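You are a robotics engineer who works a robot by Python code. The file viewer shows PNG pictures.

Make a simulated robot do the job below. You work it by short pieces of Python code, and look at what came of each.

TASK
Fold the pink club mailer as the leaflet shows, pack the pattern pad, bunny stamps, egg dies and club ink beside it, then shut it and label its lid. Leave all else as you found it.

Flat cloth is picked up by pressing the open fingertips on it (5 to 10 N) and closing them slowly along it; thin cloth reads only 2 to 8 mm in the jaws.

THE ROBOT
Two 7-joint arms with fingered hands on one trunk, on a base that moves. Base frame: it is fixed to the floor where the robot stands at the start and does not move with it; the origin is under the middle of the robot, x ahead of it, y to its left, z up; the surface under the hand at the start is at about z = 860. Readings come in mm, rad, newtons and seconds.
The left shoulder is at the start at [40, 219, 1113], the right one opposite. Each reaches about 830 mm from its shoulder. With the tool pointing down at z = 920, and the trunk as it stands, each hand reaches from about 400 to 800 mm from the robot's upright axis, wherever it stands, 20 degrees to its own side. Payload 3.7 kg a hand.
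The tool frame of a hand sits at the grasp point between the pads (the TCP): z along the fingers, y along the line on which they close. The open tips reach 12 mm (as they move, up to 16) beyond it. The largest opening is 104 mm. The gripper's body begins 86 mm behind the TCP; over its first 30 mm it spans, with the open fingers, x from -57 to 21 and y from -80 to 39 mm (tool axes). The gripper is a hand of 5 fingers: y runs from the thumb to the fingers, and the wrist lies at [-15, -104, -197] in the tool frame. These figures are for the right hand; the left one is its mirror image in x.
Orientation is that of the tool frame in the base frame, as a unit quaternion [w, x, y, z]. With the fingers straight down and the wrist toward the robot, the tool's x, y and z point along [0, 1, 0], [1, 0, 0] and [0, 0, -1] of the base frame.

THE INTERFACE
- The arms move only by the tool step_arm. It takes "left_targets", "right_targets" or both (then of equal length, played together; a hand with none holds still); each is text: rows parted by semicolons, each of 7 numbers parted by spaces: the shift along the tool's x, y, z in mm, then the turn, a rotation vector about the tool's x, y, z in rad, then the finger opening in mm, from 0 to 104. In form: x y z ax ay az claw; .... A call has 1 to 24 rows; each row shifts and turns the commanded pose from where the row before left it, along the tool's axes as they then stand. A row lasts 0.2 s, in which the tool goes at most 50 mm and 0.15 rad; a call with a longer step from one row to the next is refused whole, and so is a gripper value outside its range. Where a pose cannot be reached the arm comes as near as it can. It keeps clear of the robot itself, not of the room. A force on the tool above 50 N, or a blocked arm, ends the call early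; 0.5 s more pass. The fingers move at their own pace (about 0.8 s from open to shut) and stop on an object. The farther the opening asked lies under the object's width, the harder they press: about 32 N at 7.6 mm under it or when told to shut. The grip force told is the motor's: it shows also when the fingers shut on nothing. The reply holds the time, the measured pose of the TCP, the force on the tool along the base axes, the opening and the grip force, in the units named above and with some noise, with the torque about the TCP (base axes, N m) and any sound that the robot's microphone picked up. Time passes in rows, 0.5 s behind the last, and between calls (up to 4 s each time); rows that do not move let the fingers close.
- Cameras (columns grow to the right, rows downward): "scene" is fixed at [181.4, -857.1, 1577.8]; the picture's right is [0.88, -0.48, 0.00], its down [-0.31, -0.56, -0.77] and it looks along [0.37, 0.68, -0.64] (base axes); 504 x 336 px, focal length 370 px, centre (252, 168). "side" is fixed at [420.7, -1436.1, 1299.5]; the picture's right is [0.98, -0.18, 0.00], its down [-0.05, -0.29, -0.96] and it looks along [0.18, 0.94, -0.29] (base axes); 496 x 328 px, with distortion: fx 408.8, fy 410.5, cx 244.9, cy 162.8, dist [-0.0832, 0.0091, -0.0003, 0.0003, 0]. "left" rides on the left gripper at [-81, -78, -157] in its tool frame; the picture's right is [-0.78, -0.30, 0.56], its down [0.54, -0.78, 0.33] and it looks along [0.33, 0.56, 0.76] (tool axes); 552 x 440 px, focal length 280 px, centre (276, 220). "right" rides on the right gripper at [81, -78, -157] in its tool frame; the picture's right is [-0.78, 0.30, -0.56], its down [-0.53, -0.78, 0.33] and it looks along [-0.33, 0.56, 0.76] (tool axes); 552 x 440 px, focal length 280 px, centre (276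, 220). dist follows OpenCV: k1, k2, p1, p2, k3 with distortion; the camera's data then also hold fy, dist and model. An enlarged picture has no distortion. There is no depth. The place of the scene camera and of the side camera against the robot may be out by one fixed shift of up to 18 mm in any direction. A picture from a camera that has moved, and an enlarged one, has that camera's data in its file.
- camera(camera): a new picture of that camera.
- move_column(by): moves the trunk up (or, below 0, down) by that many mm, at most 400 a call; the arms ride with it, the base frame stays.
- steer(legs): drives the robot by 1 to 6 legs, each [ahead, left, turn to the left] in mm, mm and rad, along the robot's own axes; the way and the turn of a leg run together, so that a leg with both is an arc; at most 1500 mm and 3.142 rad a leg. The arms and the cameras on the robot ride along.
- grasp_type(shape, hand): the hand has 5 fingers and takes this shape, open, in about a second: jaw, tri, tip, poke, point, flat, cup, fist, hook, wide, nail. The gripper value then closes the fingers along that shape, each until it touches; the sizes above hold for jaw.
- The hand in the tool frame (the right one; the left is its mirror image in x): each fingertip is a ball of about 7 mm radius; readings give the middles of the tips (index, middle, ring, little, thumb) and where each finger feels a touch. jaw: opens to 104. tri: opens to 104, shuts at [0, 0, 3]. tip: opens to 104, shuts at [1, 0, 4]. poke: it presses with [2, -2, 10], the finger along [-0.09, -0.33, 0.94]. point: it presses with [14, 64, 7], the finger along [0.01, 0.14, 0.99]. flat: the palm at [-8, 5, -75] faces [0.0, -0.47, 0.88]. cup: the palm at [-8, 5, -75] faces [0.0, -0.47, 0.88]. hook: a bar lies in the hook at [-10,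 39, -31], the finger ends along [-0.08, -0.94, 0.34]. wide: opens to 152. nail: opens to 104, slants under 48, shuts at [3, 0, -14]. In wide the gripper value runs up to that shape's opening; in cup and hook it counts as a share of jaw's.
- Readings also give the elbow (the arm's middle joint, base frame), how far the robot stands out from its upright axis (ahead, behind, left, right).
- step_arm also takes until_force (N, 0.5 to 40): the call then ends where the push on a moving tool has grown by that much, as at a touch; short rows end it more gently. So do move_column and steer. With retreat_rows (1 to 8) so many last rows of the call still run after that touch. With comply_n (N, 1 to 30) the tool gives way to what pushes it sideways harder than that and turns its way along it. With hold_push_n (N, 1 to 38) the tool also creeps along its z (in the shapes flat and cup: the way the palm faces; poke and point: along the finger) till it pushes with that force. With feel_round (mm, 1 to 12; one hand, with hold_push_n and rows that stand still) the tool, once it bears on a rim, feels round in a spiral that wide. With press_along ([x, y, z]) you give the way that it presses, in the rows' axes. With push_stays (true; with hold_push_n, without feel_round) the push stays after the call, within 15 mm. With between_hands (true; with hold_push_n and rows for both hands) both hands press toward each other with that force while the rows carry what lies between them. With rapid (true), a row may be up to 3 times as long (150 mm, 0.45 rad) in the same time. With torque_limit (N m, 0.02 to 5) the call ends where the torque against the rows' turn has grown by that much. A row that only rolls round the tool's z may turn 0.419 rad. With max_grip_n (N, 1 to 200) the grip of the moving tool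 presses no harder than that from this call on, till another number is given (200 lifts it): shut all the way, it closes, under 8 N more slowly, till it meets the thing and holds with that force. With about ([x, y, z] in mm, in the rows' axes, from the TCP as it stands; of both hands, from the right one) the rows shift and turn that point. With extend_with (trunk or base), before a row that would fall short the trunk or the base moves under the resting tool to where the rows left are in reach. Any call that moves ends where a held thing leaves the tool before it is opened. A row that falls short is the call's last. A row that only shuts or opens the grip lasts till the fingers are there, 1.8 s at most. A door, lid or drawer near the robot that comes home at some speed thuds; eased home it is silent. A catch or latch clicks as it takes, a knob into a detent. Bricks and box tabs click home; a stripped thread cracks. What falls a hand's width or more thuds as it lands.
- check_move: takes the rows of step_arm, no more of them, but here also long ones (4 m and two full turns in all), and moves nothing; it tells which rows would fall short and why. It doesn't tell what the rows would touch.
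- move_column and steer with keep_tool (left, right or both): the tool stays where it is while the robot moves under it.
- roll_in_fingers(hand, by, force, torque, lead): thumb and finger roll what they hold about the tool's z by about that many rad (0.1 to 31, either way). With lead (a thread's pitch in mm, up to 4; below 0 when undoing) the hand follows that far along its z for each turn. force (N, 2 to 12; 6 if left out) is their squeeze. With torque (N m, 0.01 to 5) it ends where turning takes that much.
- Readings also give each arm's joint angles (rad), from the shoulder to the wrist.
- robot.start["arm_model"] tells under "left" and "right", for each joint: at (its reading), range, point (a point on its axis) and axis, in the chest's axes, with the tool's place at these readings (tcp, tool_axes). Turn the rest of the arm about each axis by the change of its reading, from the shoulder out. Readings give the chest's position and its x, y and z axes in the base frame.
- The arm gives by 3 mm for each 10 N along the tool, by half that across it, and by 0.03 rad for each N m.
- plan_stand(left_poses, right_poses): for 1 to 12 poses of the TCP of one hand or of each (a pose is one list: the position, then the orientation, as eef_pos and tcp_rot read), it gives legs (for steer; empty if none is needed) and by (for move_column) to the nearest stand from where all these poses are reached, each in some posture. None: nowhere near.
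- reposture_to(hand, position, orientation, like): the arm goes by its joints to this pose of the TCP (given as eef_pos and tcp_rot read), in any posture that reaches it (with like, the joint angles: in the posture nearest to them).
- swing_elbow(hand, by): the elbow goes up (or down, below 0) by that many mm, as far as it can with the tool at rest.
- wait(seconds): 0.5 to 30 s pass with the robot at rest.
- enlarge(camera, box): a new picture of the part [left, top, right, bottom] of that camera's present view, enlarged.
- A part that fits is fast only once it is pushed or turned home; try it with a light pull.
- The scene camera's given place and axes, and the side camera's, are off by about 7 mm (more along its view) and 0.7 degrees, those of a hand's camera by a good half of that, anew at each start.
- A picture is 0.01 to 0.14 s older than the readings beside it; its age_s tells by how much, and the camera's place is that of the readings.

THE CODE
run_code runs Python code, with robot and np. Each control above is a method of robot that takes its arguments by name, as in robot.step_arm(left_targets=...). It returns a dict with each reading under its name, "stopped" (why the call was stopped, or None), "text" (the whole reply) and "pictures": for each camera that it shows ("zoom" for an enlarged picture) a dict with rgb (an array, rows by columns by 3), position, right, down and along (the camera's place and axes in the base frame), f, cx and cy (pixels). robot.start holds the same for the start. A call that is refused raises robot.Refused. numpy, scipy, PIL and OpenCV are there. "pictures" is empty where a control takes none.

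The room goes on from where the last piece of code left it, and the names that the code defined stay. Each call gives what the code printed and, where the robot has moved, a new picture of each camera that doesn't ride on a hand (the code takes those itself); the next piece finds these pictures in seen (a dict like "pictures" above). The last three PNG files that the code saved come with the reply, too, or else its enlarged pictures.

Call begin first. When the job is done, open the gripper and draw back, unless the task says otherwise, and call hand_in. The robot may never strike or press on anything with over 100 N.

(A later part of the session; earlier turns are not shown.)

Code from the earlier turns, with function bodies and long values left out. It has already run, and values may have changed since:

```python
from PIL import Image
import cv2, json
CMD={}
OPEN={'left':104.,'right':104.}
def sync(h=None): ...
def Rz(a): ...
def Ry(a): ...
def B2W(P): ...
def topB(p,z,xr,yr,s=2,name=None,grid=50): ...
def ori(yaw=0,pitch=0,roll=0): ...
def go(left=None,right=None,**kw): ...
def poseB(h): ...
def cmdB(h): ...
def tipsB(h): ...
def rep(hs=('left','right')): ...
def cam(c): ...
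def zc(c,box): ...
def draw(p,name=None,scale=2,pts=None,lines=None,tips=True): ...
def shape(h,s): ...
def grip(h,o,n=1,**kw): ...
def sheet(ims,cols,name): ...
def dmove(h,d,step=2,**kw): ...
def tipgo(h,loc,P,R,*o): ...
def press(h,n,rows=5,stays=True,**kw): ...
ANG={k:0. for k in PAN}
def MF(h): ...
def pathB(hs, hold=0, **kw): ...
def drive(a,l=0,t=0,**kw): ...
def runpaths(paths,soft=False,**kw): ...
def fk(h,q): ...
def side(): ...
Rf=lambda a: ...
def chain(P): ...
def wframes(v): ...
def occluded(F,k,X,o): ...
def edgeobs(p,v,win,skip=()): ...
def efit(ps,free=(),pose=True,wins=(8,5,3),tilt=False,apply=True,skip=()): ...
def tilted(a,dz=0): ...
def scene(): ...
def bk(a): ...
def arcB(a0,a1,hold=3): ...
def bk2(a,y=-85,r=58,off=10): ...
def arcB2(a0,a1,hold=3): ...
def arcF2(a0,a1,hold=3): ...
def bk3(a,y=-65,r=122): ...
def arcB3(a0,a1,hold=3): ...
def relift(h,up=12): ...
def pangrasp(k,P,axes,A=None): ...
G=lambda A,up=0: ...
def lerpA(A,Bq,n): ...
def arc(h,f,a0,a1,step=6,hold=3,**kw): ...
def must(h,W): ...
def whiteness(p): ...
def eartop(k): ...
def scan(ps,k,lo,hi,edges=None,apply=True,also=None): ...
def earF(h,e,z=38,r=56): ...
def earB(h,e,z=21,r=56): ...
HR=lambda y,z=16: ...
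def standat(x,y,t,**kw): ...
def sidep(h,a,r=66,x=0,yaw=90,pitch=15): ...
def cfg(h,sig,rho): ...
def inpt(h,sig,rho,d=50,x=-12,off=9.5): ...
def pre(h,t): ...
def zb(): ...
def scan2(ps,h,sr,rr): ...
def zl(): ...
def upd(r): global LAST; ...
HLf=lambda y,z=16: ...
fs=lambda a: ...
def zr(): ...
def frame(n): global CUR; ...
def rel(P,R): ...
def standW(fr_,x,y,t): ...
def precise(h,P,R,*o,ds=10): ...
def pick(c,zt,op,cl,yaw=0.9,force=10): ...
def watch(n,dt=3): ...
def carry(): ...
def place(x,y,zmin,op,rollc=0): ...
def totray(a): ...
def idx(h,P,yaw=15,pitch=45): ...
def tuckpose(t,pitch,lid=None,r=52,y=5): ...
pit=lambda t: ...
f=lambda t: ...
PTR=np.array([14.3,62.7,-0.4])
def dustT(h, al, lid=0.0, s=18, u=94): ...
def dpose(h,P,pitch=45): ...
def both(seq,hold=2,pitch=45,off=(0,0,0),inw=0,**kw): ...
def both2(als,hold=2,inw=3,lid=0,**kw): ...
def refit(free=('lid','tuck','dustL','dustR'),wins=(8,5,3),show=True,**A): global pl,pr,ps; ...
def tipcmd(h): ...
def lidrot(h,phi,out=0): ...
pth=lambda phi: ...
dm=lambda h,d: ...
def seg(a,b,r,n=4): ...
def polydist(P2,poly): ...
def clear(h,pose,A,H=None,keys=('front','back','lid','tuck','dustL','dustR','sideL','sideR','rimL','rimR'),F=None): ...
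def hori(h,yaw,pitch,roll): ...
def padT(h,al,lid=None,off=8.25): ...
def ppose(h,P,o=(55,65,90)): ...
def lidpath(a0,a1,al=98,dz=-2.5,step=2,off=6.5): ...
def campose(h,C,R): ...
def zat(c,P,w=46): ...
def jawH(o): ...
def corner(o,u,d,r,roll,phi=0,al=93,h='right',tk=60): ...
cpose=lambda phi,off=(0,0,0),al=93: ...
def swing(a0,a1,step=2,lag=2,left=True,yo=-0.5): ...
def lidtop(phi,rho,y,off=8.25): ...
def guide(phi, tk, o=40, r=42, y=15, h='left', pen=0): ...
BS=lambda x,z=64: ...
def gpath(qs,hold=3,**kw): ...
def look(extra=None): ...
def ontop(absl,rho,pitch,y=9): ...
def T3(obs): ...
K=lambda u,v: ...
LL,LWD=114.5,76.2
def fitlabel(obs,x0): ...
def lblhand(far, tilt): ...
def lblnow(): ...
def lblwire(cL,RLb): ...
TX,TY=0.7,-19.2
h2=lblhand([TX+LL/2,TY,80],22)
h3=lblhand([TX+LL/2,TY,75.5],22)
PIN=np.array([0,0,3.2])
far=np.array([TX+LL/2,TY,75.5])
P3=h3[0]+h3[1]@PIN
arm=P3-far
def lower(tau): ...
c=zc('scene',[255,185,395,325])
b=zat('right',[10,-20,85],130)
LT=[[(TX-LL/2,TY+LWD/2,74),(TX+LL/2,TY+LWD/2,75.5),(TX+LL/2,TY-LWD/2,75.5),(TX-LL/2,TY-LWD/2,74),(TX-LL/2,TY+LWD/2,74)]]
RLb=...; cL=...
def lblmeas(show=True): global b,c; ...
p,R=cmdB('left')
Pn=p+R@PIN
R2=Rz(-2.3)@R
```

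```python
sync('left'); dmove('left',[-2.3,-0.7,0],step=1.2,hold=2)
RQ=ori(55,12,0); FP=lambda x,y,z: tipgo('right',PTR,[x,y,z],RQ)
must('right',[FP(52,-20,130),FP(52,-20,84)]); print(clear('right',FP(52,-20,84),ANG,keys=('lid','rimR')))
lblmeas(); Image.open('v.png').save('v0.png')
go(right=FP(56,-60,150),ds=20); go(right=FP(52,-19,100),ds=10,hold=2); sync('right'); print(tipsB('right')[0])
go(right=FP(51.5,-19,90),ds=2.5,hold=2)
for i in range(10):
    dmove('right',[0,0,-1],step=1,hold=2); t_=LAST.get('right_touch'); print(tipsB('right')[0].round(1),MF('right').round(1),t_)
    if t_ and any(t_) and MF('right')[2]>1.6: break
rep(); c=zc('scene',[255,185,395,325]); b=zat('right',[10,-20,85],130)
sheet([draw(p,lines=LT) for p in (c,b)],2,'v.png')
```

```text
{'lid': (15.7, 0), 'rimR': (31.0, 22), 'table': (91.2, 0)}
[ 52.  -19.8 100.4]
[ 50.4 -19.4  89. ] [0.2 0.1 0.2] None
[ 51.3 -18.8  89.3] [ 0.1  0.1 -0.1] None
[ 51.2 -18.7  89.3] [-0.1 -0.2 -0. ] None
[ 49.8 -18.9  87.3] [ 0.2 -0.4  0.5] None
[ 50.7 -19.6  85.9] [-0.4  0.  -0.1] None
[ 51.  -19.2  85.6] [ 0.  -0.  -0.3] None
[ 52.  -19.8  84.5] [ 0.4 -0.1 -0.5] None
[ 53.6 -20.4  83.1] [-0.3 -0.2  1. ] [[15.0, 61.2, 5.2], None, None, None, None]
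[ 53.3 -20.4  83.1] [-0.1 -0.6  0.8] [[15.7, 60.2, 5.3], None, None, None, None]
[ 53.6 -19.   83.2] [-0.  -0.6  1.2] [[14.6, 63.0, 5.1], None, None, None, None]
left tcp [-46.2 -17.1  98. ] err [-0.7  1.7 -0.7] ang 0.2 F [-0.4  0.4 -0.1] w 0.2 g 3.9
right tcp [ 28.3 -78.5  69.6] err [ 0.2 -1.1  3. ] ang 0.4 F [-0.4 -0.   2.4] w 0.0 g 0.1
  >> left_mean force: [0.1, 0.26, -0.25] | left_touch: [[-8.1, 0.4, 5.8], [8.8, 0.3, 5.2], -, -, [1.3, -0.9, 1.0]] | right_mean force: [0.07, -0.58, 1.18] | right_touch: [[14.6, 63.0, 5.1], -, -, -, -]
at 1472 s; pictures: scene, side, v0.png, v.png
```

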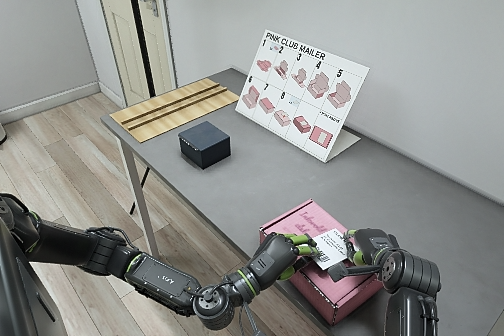

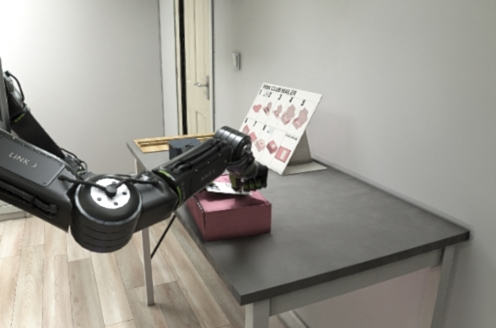

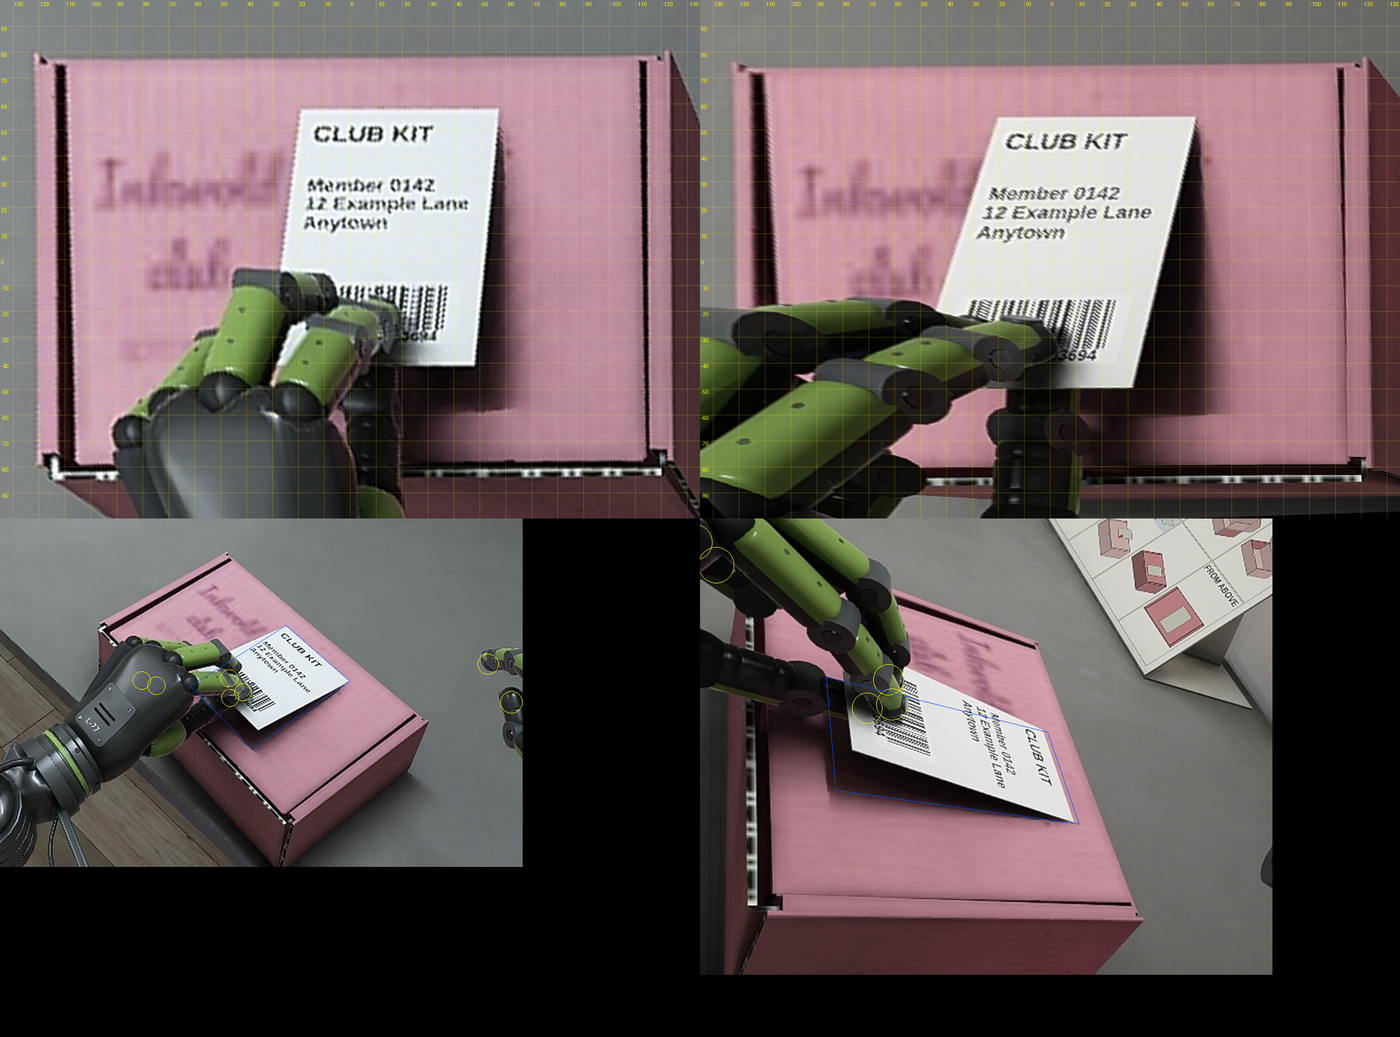

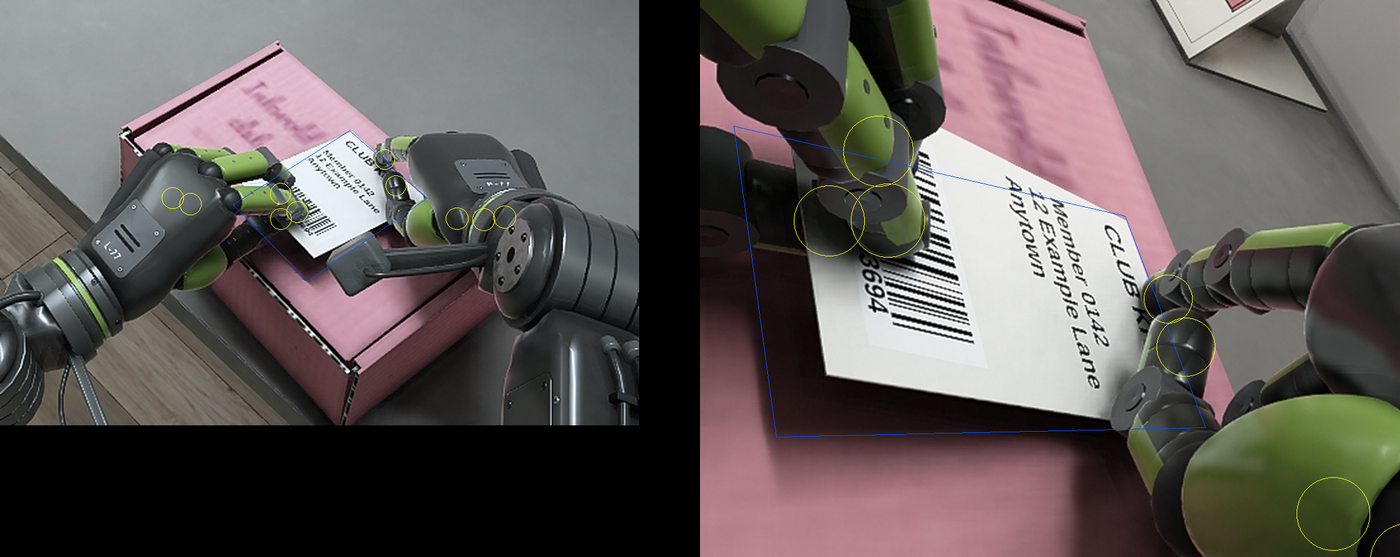

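```python
dmove('right',[0,0,-1.5],step=1.5,hold=2); print(MF('right').round(1),tipsB('right')[0].round(1))
sync('left'); p,R=cmdB('left')
pathB({'left':[(p+[0,0,1],R,8)]*4}); rep('left')
for i in range(4):
    dmove('left',[-5,0,0],step=1.7,hold=1); print(tipsB('left')[4].round(1),MF('left').round(1),LAST.get('left_touch'),MF('right').round(1))
dmove('left',[-10,0,8],step=3,hold=1); dmove('left',[-40,10,50],step=10,hold=1)
c=zc('scene',[255,185,395,325]); b=zat('right',[10,-20,85],150); rep()
sheet([draw(p,lines=LT) for p in (c,b)],2,'v.png')
```

```text
[0.4 0.4 2.2] [ 53.5 -18.9  81.1]
left tcp [-46.5 -18.5 100. ] err [-0.1 -1.5  1. ] ang 0.0 F [ 0.1  0.7 -0.4] w 6.2 g 0.0
  >> left_mean force: [0.04, -0.13, -0.18] | right_mean force: [0.03, -0.07, 3.47] | right_touch: [[14.6, 60.2, 4.9], -, -, -, -]
[-54.4 -17.8  86.5] [ 0.2 -0.3 -0.1] None [ 0.  -0.4  2.7]
[-59.  -19.5  86.3] [-0.1  0.6  0. ] None [ 0.1 -0.4  4. ]
[-65.1 -19.3  85.5] [-0.4 -0.3 -0.6] None [0.5 0.6 2.3]
[-67.3 -17.4  88.4] [-0.9  0.5  1. ] None [0.3 0.3 2.6]
left tcp [-116.5   -7.9  156.7] err [-0.1 -0.9 -0.3] ang 0.0 F [ 0.1 -0.7  0.1] w 6.5 g 0.0
right tcp [ 26.8 -76.8  67.9] err [-1.3  0.6  2.8] ang 0.3 F [-0.5 -0.5  2.9] w 0.0 g 0.1
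  >> right_touch: [[13.6, 61.8, 4.5], -, -, -, -]
at 1484 s; pictures: scene, side, v.png
```

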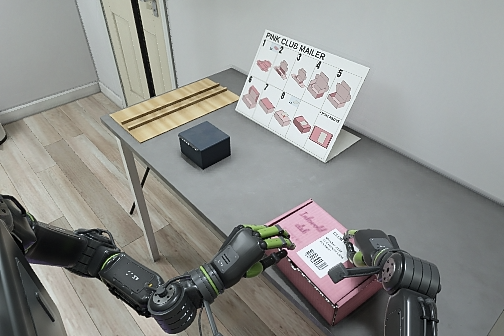

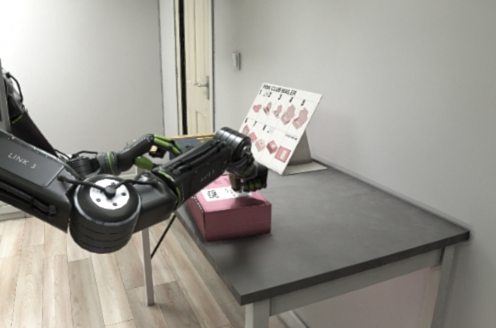

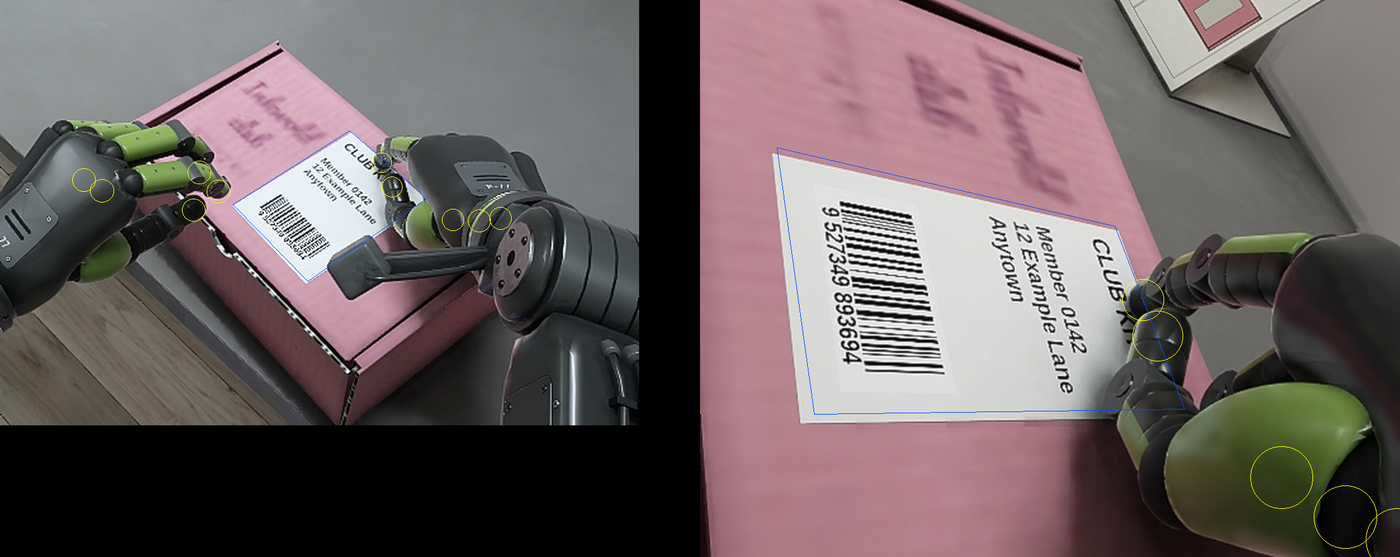

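```python
go(left=([-150,170,190],ori(-15,50,0),30),ds=20)
def pressat(x,y,N,secs=1.0):
    go(right=FP(x,y,96),ds=12); go(right=FP(x,y,85),ds=4,hold=1)
    r=press('right',N,rows=int(8+secs*5),stays=False); print((x,y),tipsB('right')[0].round(1),MF('right').round(1),r['stopped'])
    sync('right'); dmove('right',[0,0,14],step=5)
sync('right'); dmove('right',[0,0,14],step=4)
must('right',[FP(x,y,80) for x,y in ((0,-19),(-45,8),(-45,-47),(45,-47),(45,8))])
pressat(0,-19,9,1.5)
c=zc('scene',[255,185,395,325]); b=zat('right',[-10,-20,80],170)
sheet([draw(p,lines=LT) for p in (c,b)],2,'v.png')
```

```text
STOPPED: None ['left hand out of reach, approached as far as the arm can: row 9 (row 9: joint 4 at its end (1 is at the shoulder); short by 18.0 mm and 0.035 rad)']
Traceback (most recent call last):
  File "code187", line 1, in <module>
    go(left=([-150,170,190],ori(-15,50,0),30),ds=20)
    ~~^^^^^^^^^^^^^^^^^^^^^^^^^^^^^^^^^^^^^^^^^^^^^^
  File "code8", line 6, in go
    def go(left=None,right=None,**kw): return gow(toW(left),toW(right),**kw)
                                              ~~~^^^^^^^^^^^^^^^^^^^^^^^^^^^
  File "code5", line 55, in gow
    return runpaths(paths,**kw)
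  File "code34", line 6, in runpaths
    if r.get('bad') and not soft and not ('as much as was asked' in str(r['stopped'])): raise Short(str(r['stopped']))
                                                                                        ^^^^^^^^^^^^^^^^^^^^^^^^^^^^^^
Short: None
at 1486 s; pictures: scene, side
```

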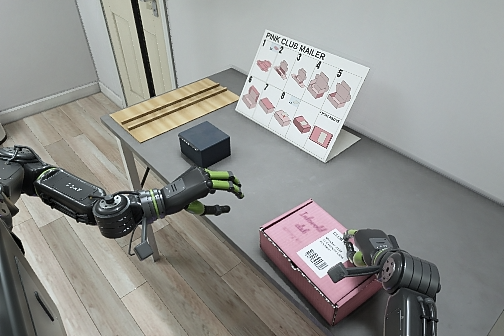

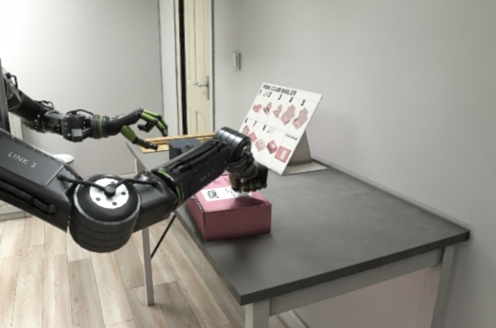

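```python
sync('left'); go(left=([-40,200,200],ori(-35,30,0),30),ds=20)
def pressat(x,y,N,secs=1.0):
    go(right=FP(x,y,96),ds=12); go(right=FP(x,y,85),ds=4,hold=1)
    r=press('right',N,rows=int(8+secs*5),stays=False); print((x,y),tipsB('right')[0].round(1),MF('right').round(1),r['stopped'])
    sync('right'); dmove('right',[0,0,14],step=5)
sync('right'); dmove('right',[0,0,14],step=4)
must('right',[FP(x,y,80) for x,y in ((0,-19),(-45,8),(-45,-47),(45,-47),(45,8))])
pressat(0,-19,9,1.5)
c=zc('scene',[255,185,395,325]); b=zat('right',[-10,-20,80],170)
sheet([draw(p,lines=LT) for p in (c,b)],2,'v.png')
```

```text
(0, -19) [  0.5 -18.   78.6] [-0.9 -1.3  7.5] None
at 1497 s; pictures: scene, side, v.png
```

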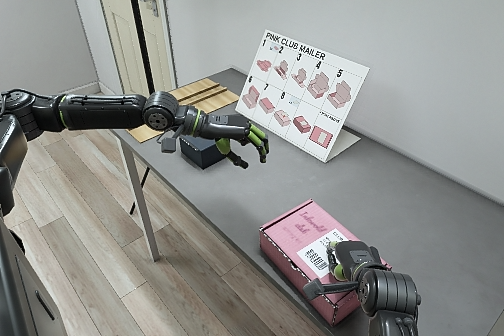

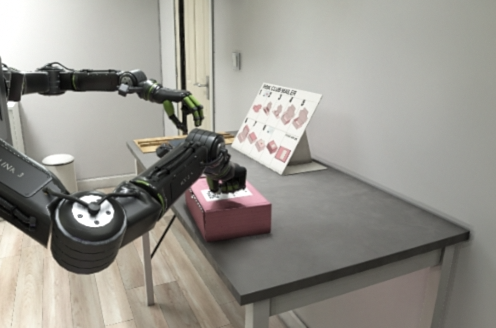

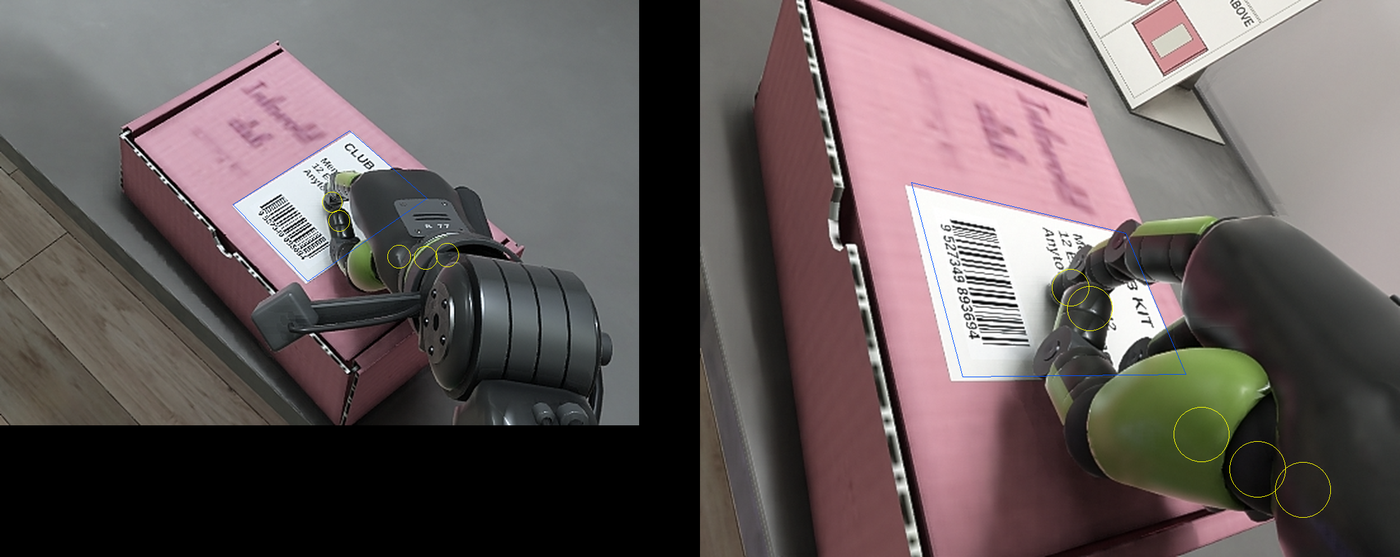

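```python
for x,y,N in ((45,8,8),(45,-47,8),(0,-47,8),(-45,-47,8),(-45,-19,9),(-45,8,8),(0,8,8),(0,-19,12)):
    pressat(x,y,N,1.6)
dmove('right',[0,-20,50],step=12); go(right=([-20,-230,220],ori(45,20,0)),ds=20,hold=2)
pl=cam('left'); pr=cam('right'); c=zc('scene',[255,185,395,325])
sheet([topB(p,74,(-100,100),(-135,135),s=5,grid=10) for p in (c,pl,pr)]+[draw(c,tips=False)],2,'v.png')
```

```text
(45, 8) [42.4  8.6 79.4] [-1.3 -0.4  7.7] None
(45, -47) [ 46.3 -49.9  78.6] [-0.6 -1.   7.1] None
(0, -47) [  1.8 -43.7  78.9] [-0.7 -0.9  6.8] None
(-45, -47) [-45.9 -50.2  77.1] [-0.6 -1.5  6.8] None
(-45, -19) [-43.1 -17.5  76.5] [-0.5 -1.6  7.3] None
(-45, 8) [-44.1   9.1  75.9] [-1.  -1.7  7.2] None
(0, 8) [ 1.5  8.8 80.4] [-1.  -1.1  7. ] None
(0, -19) [ -2.  -19.1  79.4] [-1.5 -1.8 10.6] None
at 1556 s; pictures: scene, side, v.png
```

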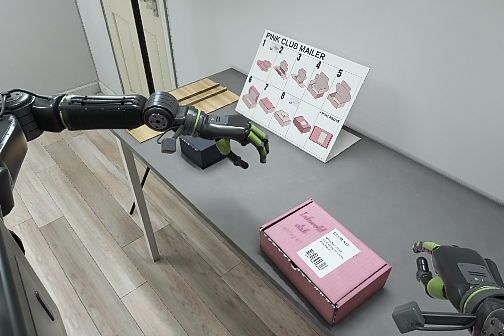

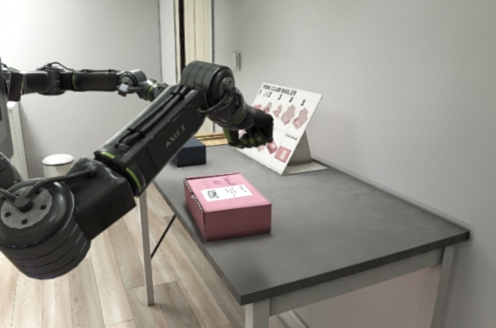

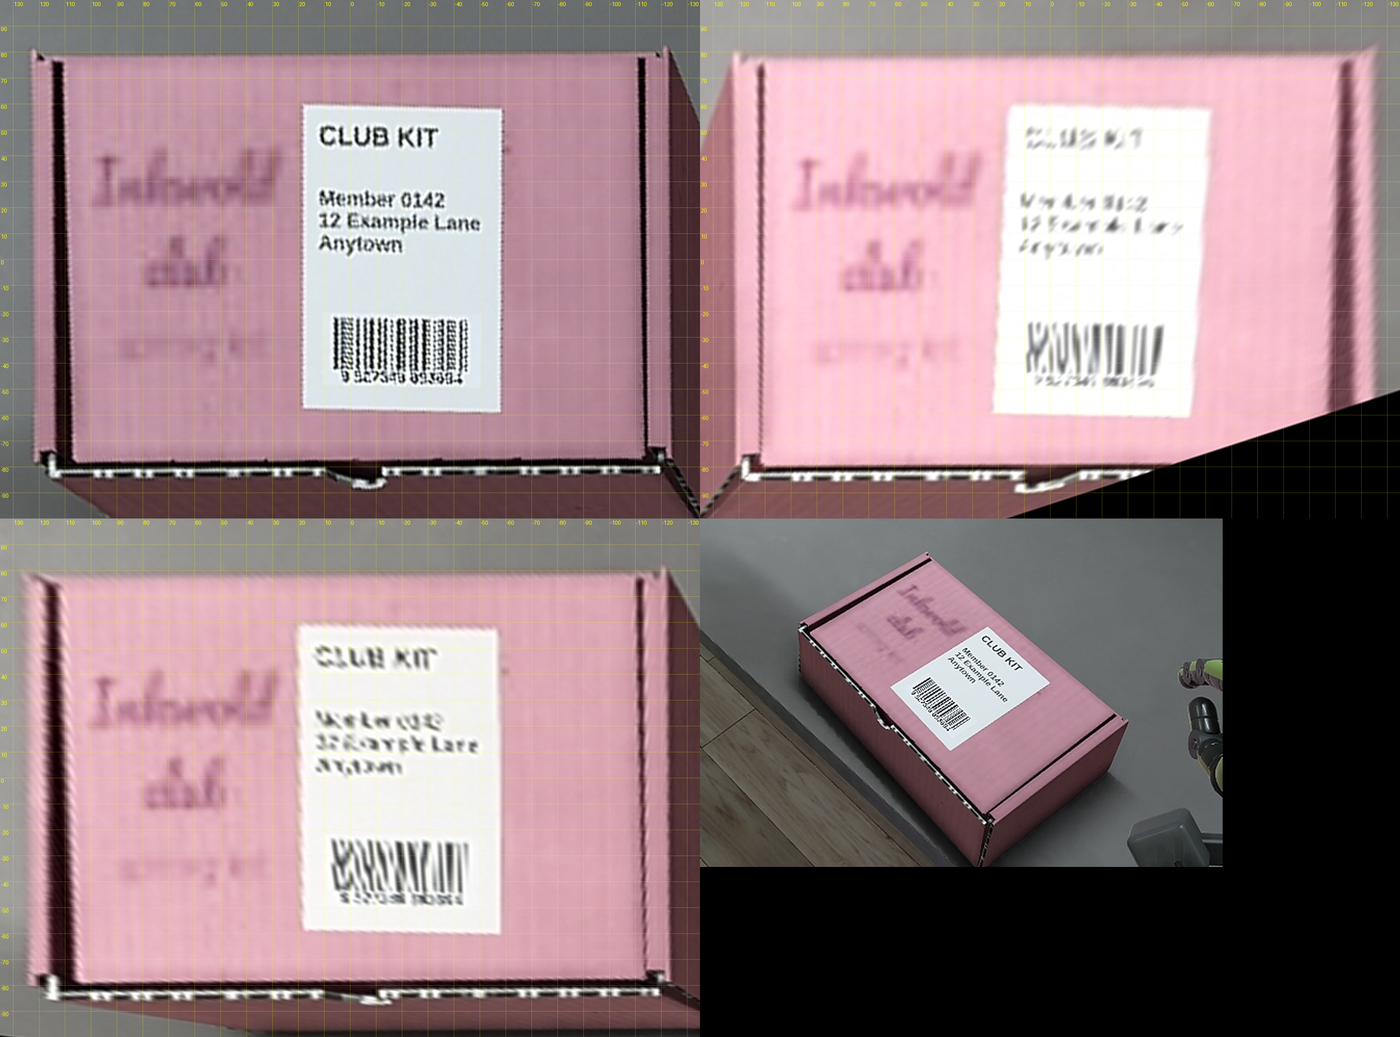

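```python
def lblcorners():
    c=zc('scene',[255,185,395,325]); im=np.array(topB(c,74,(-100,100),(-135,135),s=5,grid=0)).astype(int)
    out=[]
    for m in ((im[...,1]>185)&(im[...,2]>185),):
        m=cv2.morphologyEx(m.astype('uint8'),cv2.MORPH_OPEN,np.ones((9,9))); cs,_=cv2.findContours(m,cv2.RETR_EXTERNAL,cv2.CHAIN_APPROX_NONE); cc=max(cs,key=cv2.contourArea); (u,v),(w,h_),an=cv2.minAreaRect(cc)
        out=(round(100-v/5,1),round(135-u/5,1),round(w/5,1),round(h_/5,1),round(an,1))
    return out,c
L0_,c0=lblcorners(); print(L0_)
go(right=FP(-20,-19,120),ds=20); go(right=FP(-20,-19,85),ds=5,hold=1)
press('right',3,rows=10,stays=False); sync('right'); print(MF('right').round(1),tipsB('right')[0].round(1))
p,R=CMD['right']; d=R.T@np.array([0,0,-1.]); ex=B2W(np.array([1.,0,0]))-B2W(np.zeros(3))
for i in range(3):
    p,R=CMD['right']; r=runpaths({'right':[(p+ex*j*1.0,R,OPEN['right']) for j in range(1,5)]},hold_push_n=3,press_along=[float(a) for a in d]); sync('right'); print(MF('right').round(1),tipsB('right')[0].round(1))
dmove('right',[0,0,14],step=4); dmove('right',[0,-20,50],step=12); go(right=([-20,-230,220],ori(45,20,0)),ds=20,hold=2)
L1_,c1=lblcorners(); print(L0_,L1_)
sheet([topB(p_,74,(-100,100),(-135,135),s=5,grid=10) for p_ in (c0,c1)],2,'v.png')
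```

```text
(0.4, -19.9, 76.4, 118.1, 0.3)
[-0.2 -0.6  4. ] [-20.3 -20.3  78.5]
[-2.1 -1.1  4.3] [-17.4 -20.1  78.7]
[-0.   0.4  2.1] [-11.3 -21.2  78.2]
[-1.1  0.1  2.4] [ -9.1 -19.8  79.5]
(0.4, -19.9, 76.4, 118.1, 0.3) (0.4, -19.9, 76.4, 118.1, 0.3)
at 1571 s; pictures: scene, side, v.png
```

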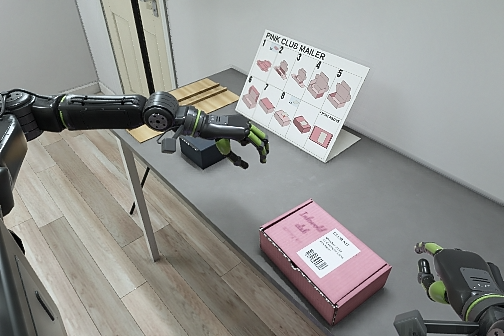

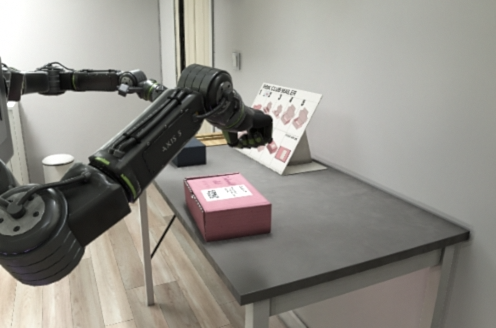

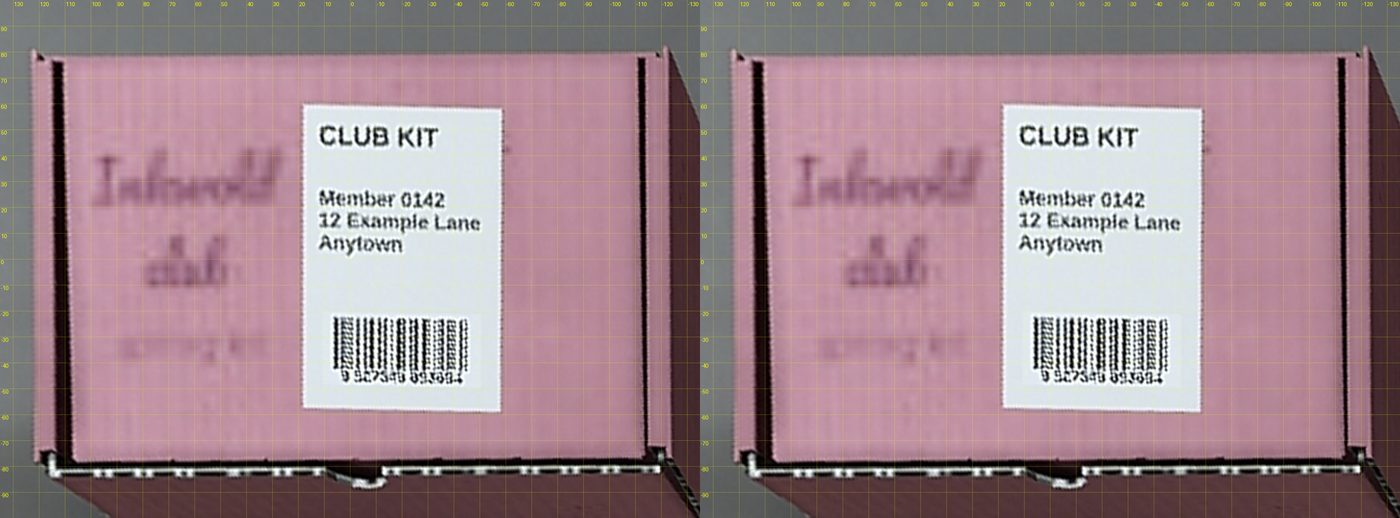

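```python
go(left=([-70,220,230],ori(-20,20,0)),right=([-70,-260,230],ori(25,20,0)),ds=20)
shape('left','jaw'); shape('right','jaw'); sync()
pathB({h:[cmdB(h)+(104,)]*3 for h in ('left','right')})
drive(-220,0); upd(robot.wait(seconds=30)); rep()
L2_,c2=lblcorners(); print(L2_)
s_now=np.array(robot.camera(camera='scene')['pictures']['scene']['rgb']).astype('uint8'); s_0=np.array(robot.start['pictures']['scene']['rgb']).astype('uint8')
zs=robot.enlarge(camera='side',box=[160,150,300,250])['pictures']['zoom']
up=lambda a: Image.fromarray(a).resize((1008,672),Image.LANCZOS)
sheet([up(s_0),up(s_now),draw(c2,tips=False),up(np.array(zs['rgb']).astype('uint8'))],2,'v.png')
```

```text
robot [-808.3  -41.2    0.2]
left tcp [-295.9  217.4  232.1] err [ 0.5 -0.2 -0.5] ang 0.1 F [-0.7  0.3 -0.4] w 97.8 g 0.0
right tcp [-289.1 -258.9  230.3] err [0.5 0.2 0. ] ang 0.0 F [ 0.1 -0.   0.3] w 102.8 g 0.1
  >> left_mean force: [0.02, -0.02, 0.01] | right_mean force: [0.0, 0.06, -0.01]
(0.5, -19.8, 76.6, 118.2, 0.3)
at 1608 s; pictures: scene, side, v.png
```

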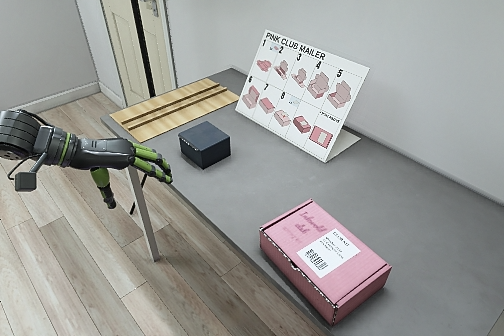

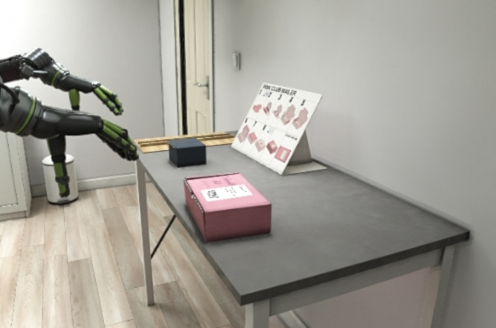

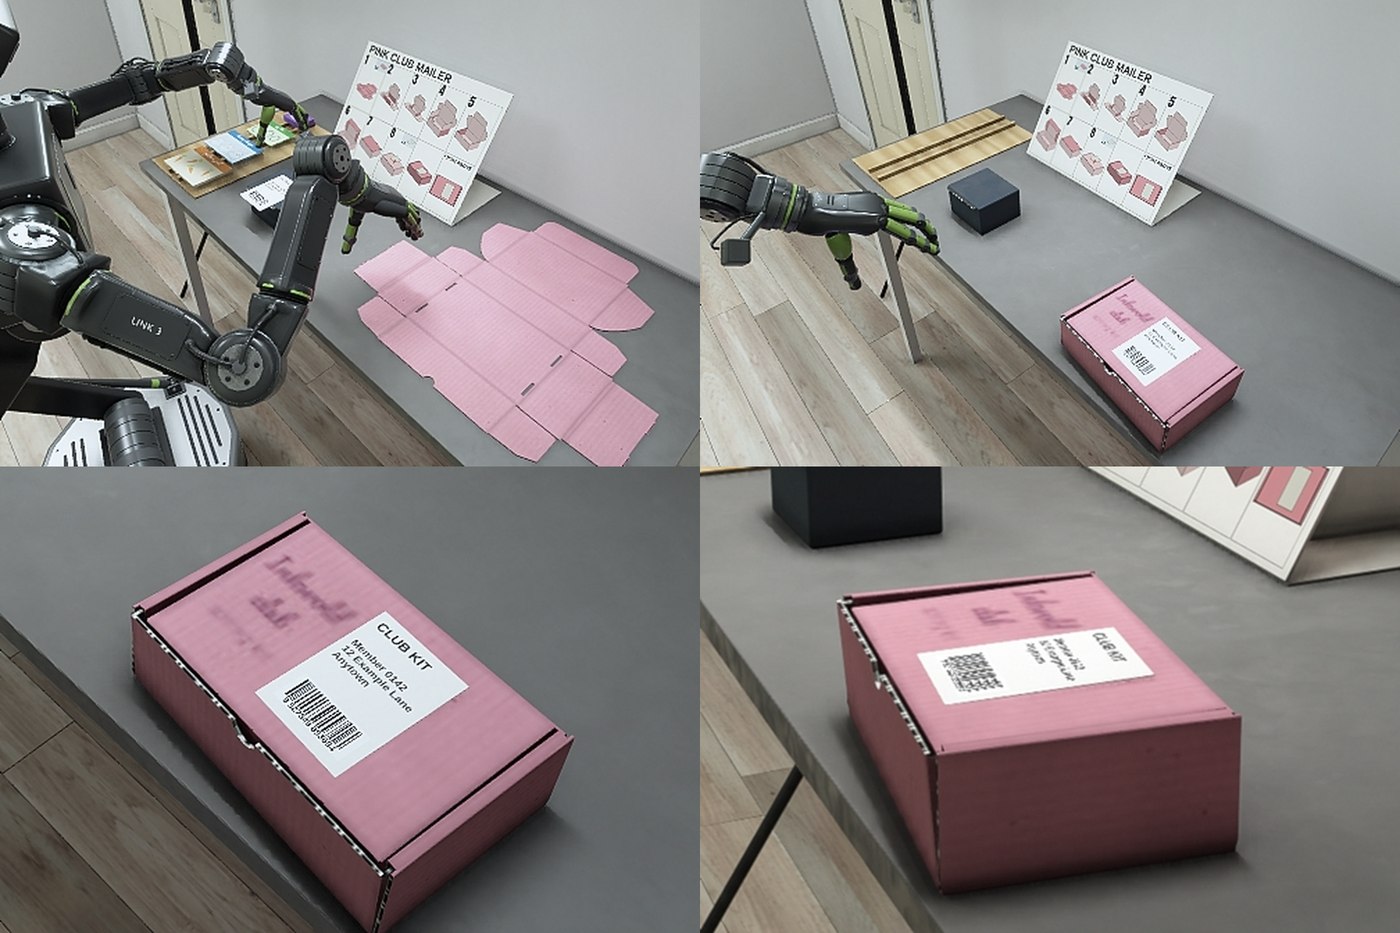

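Request:
hand_in()

```text
Handed in.
```

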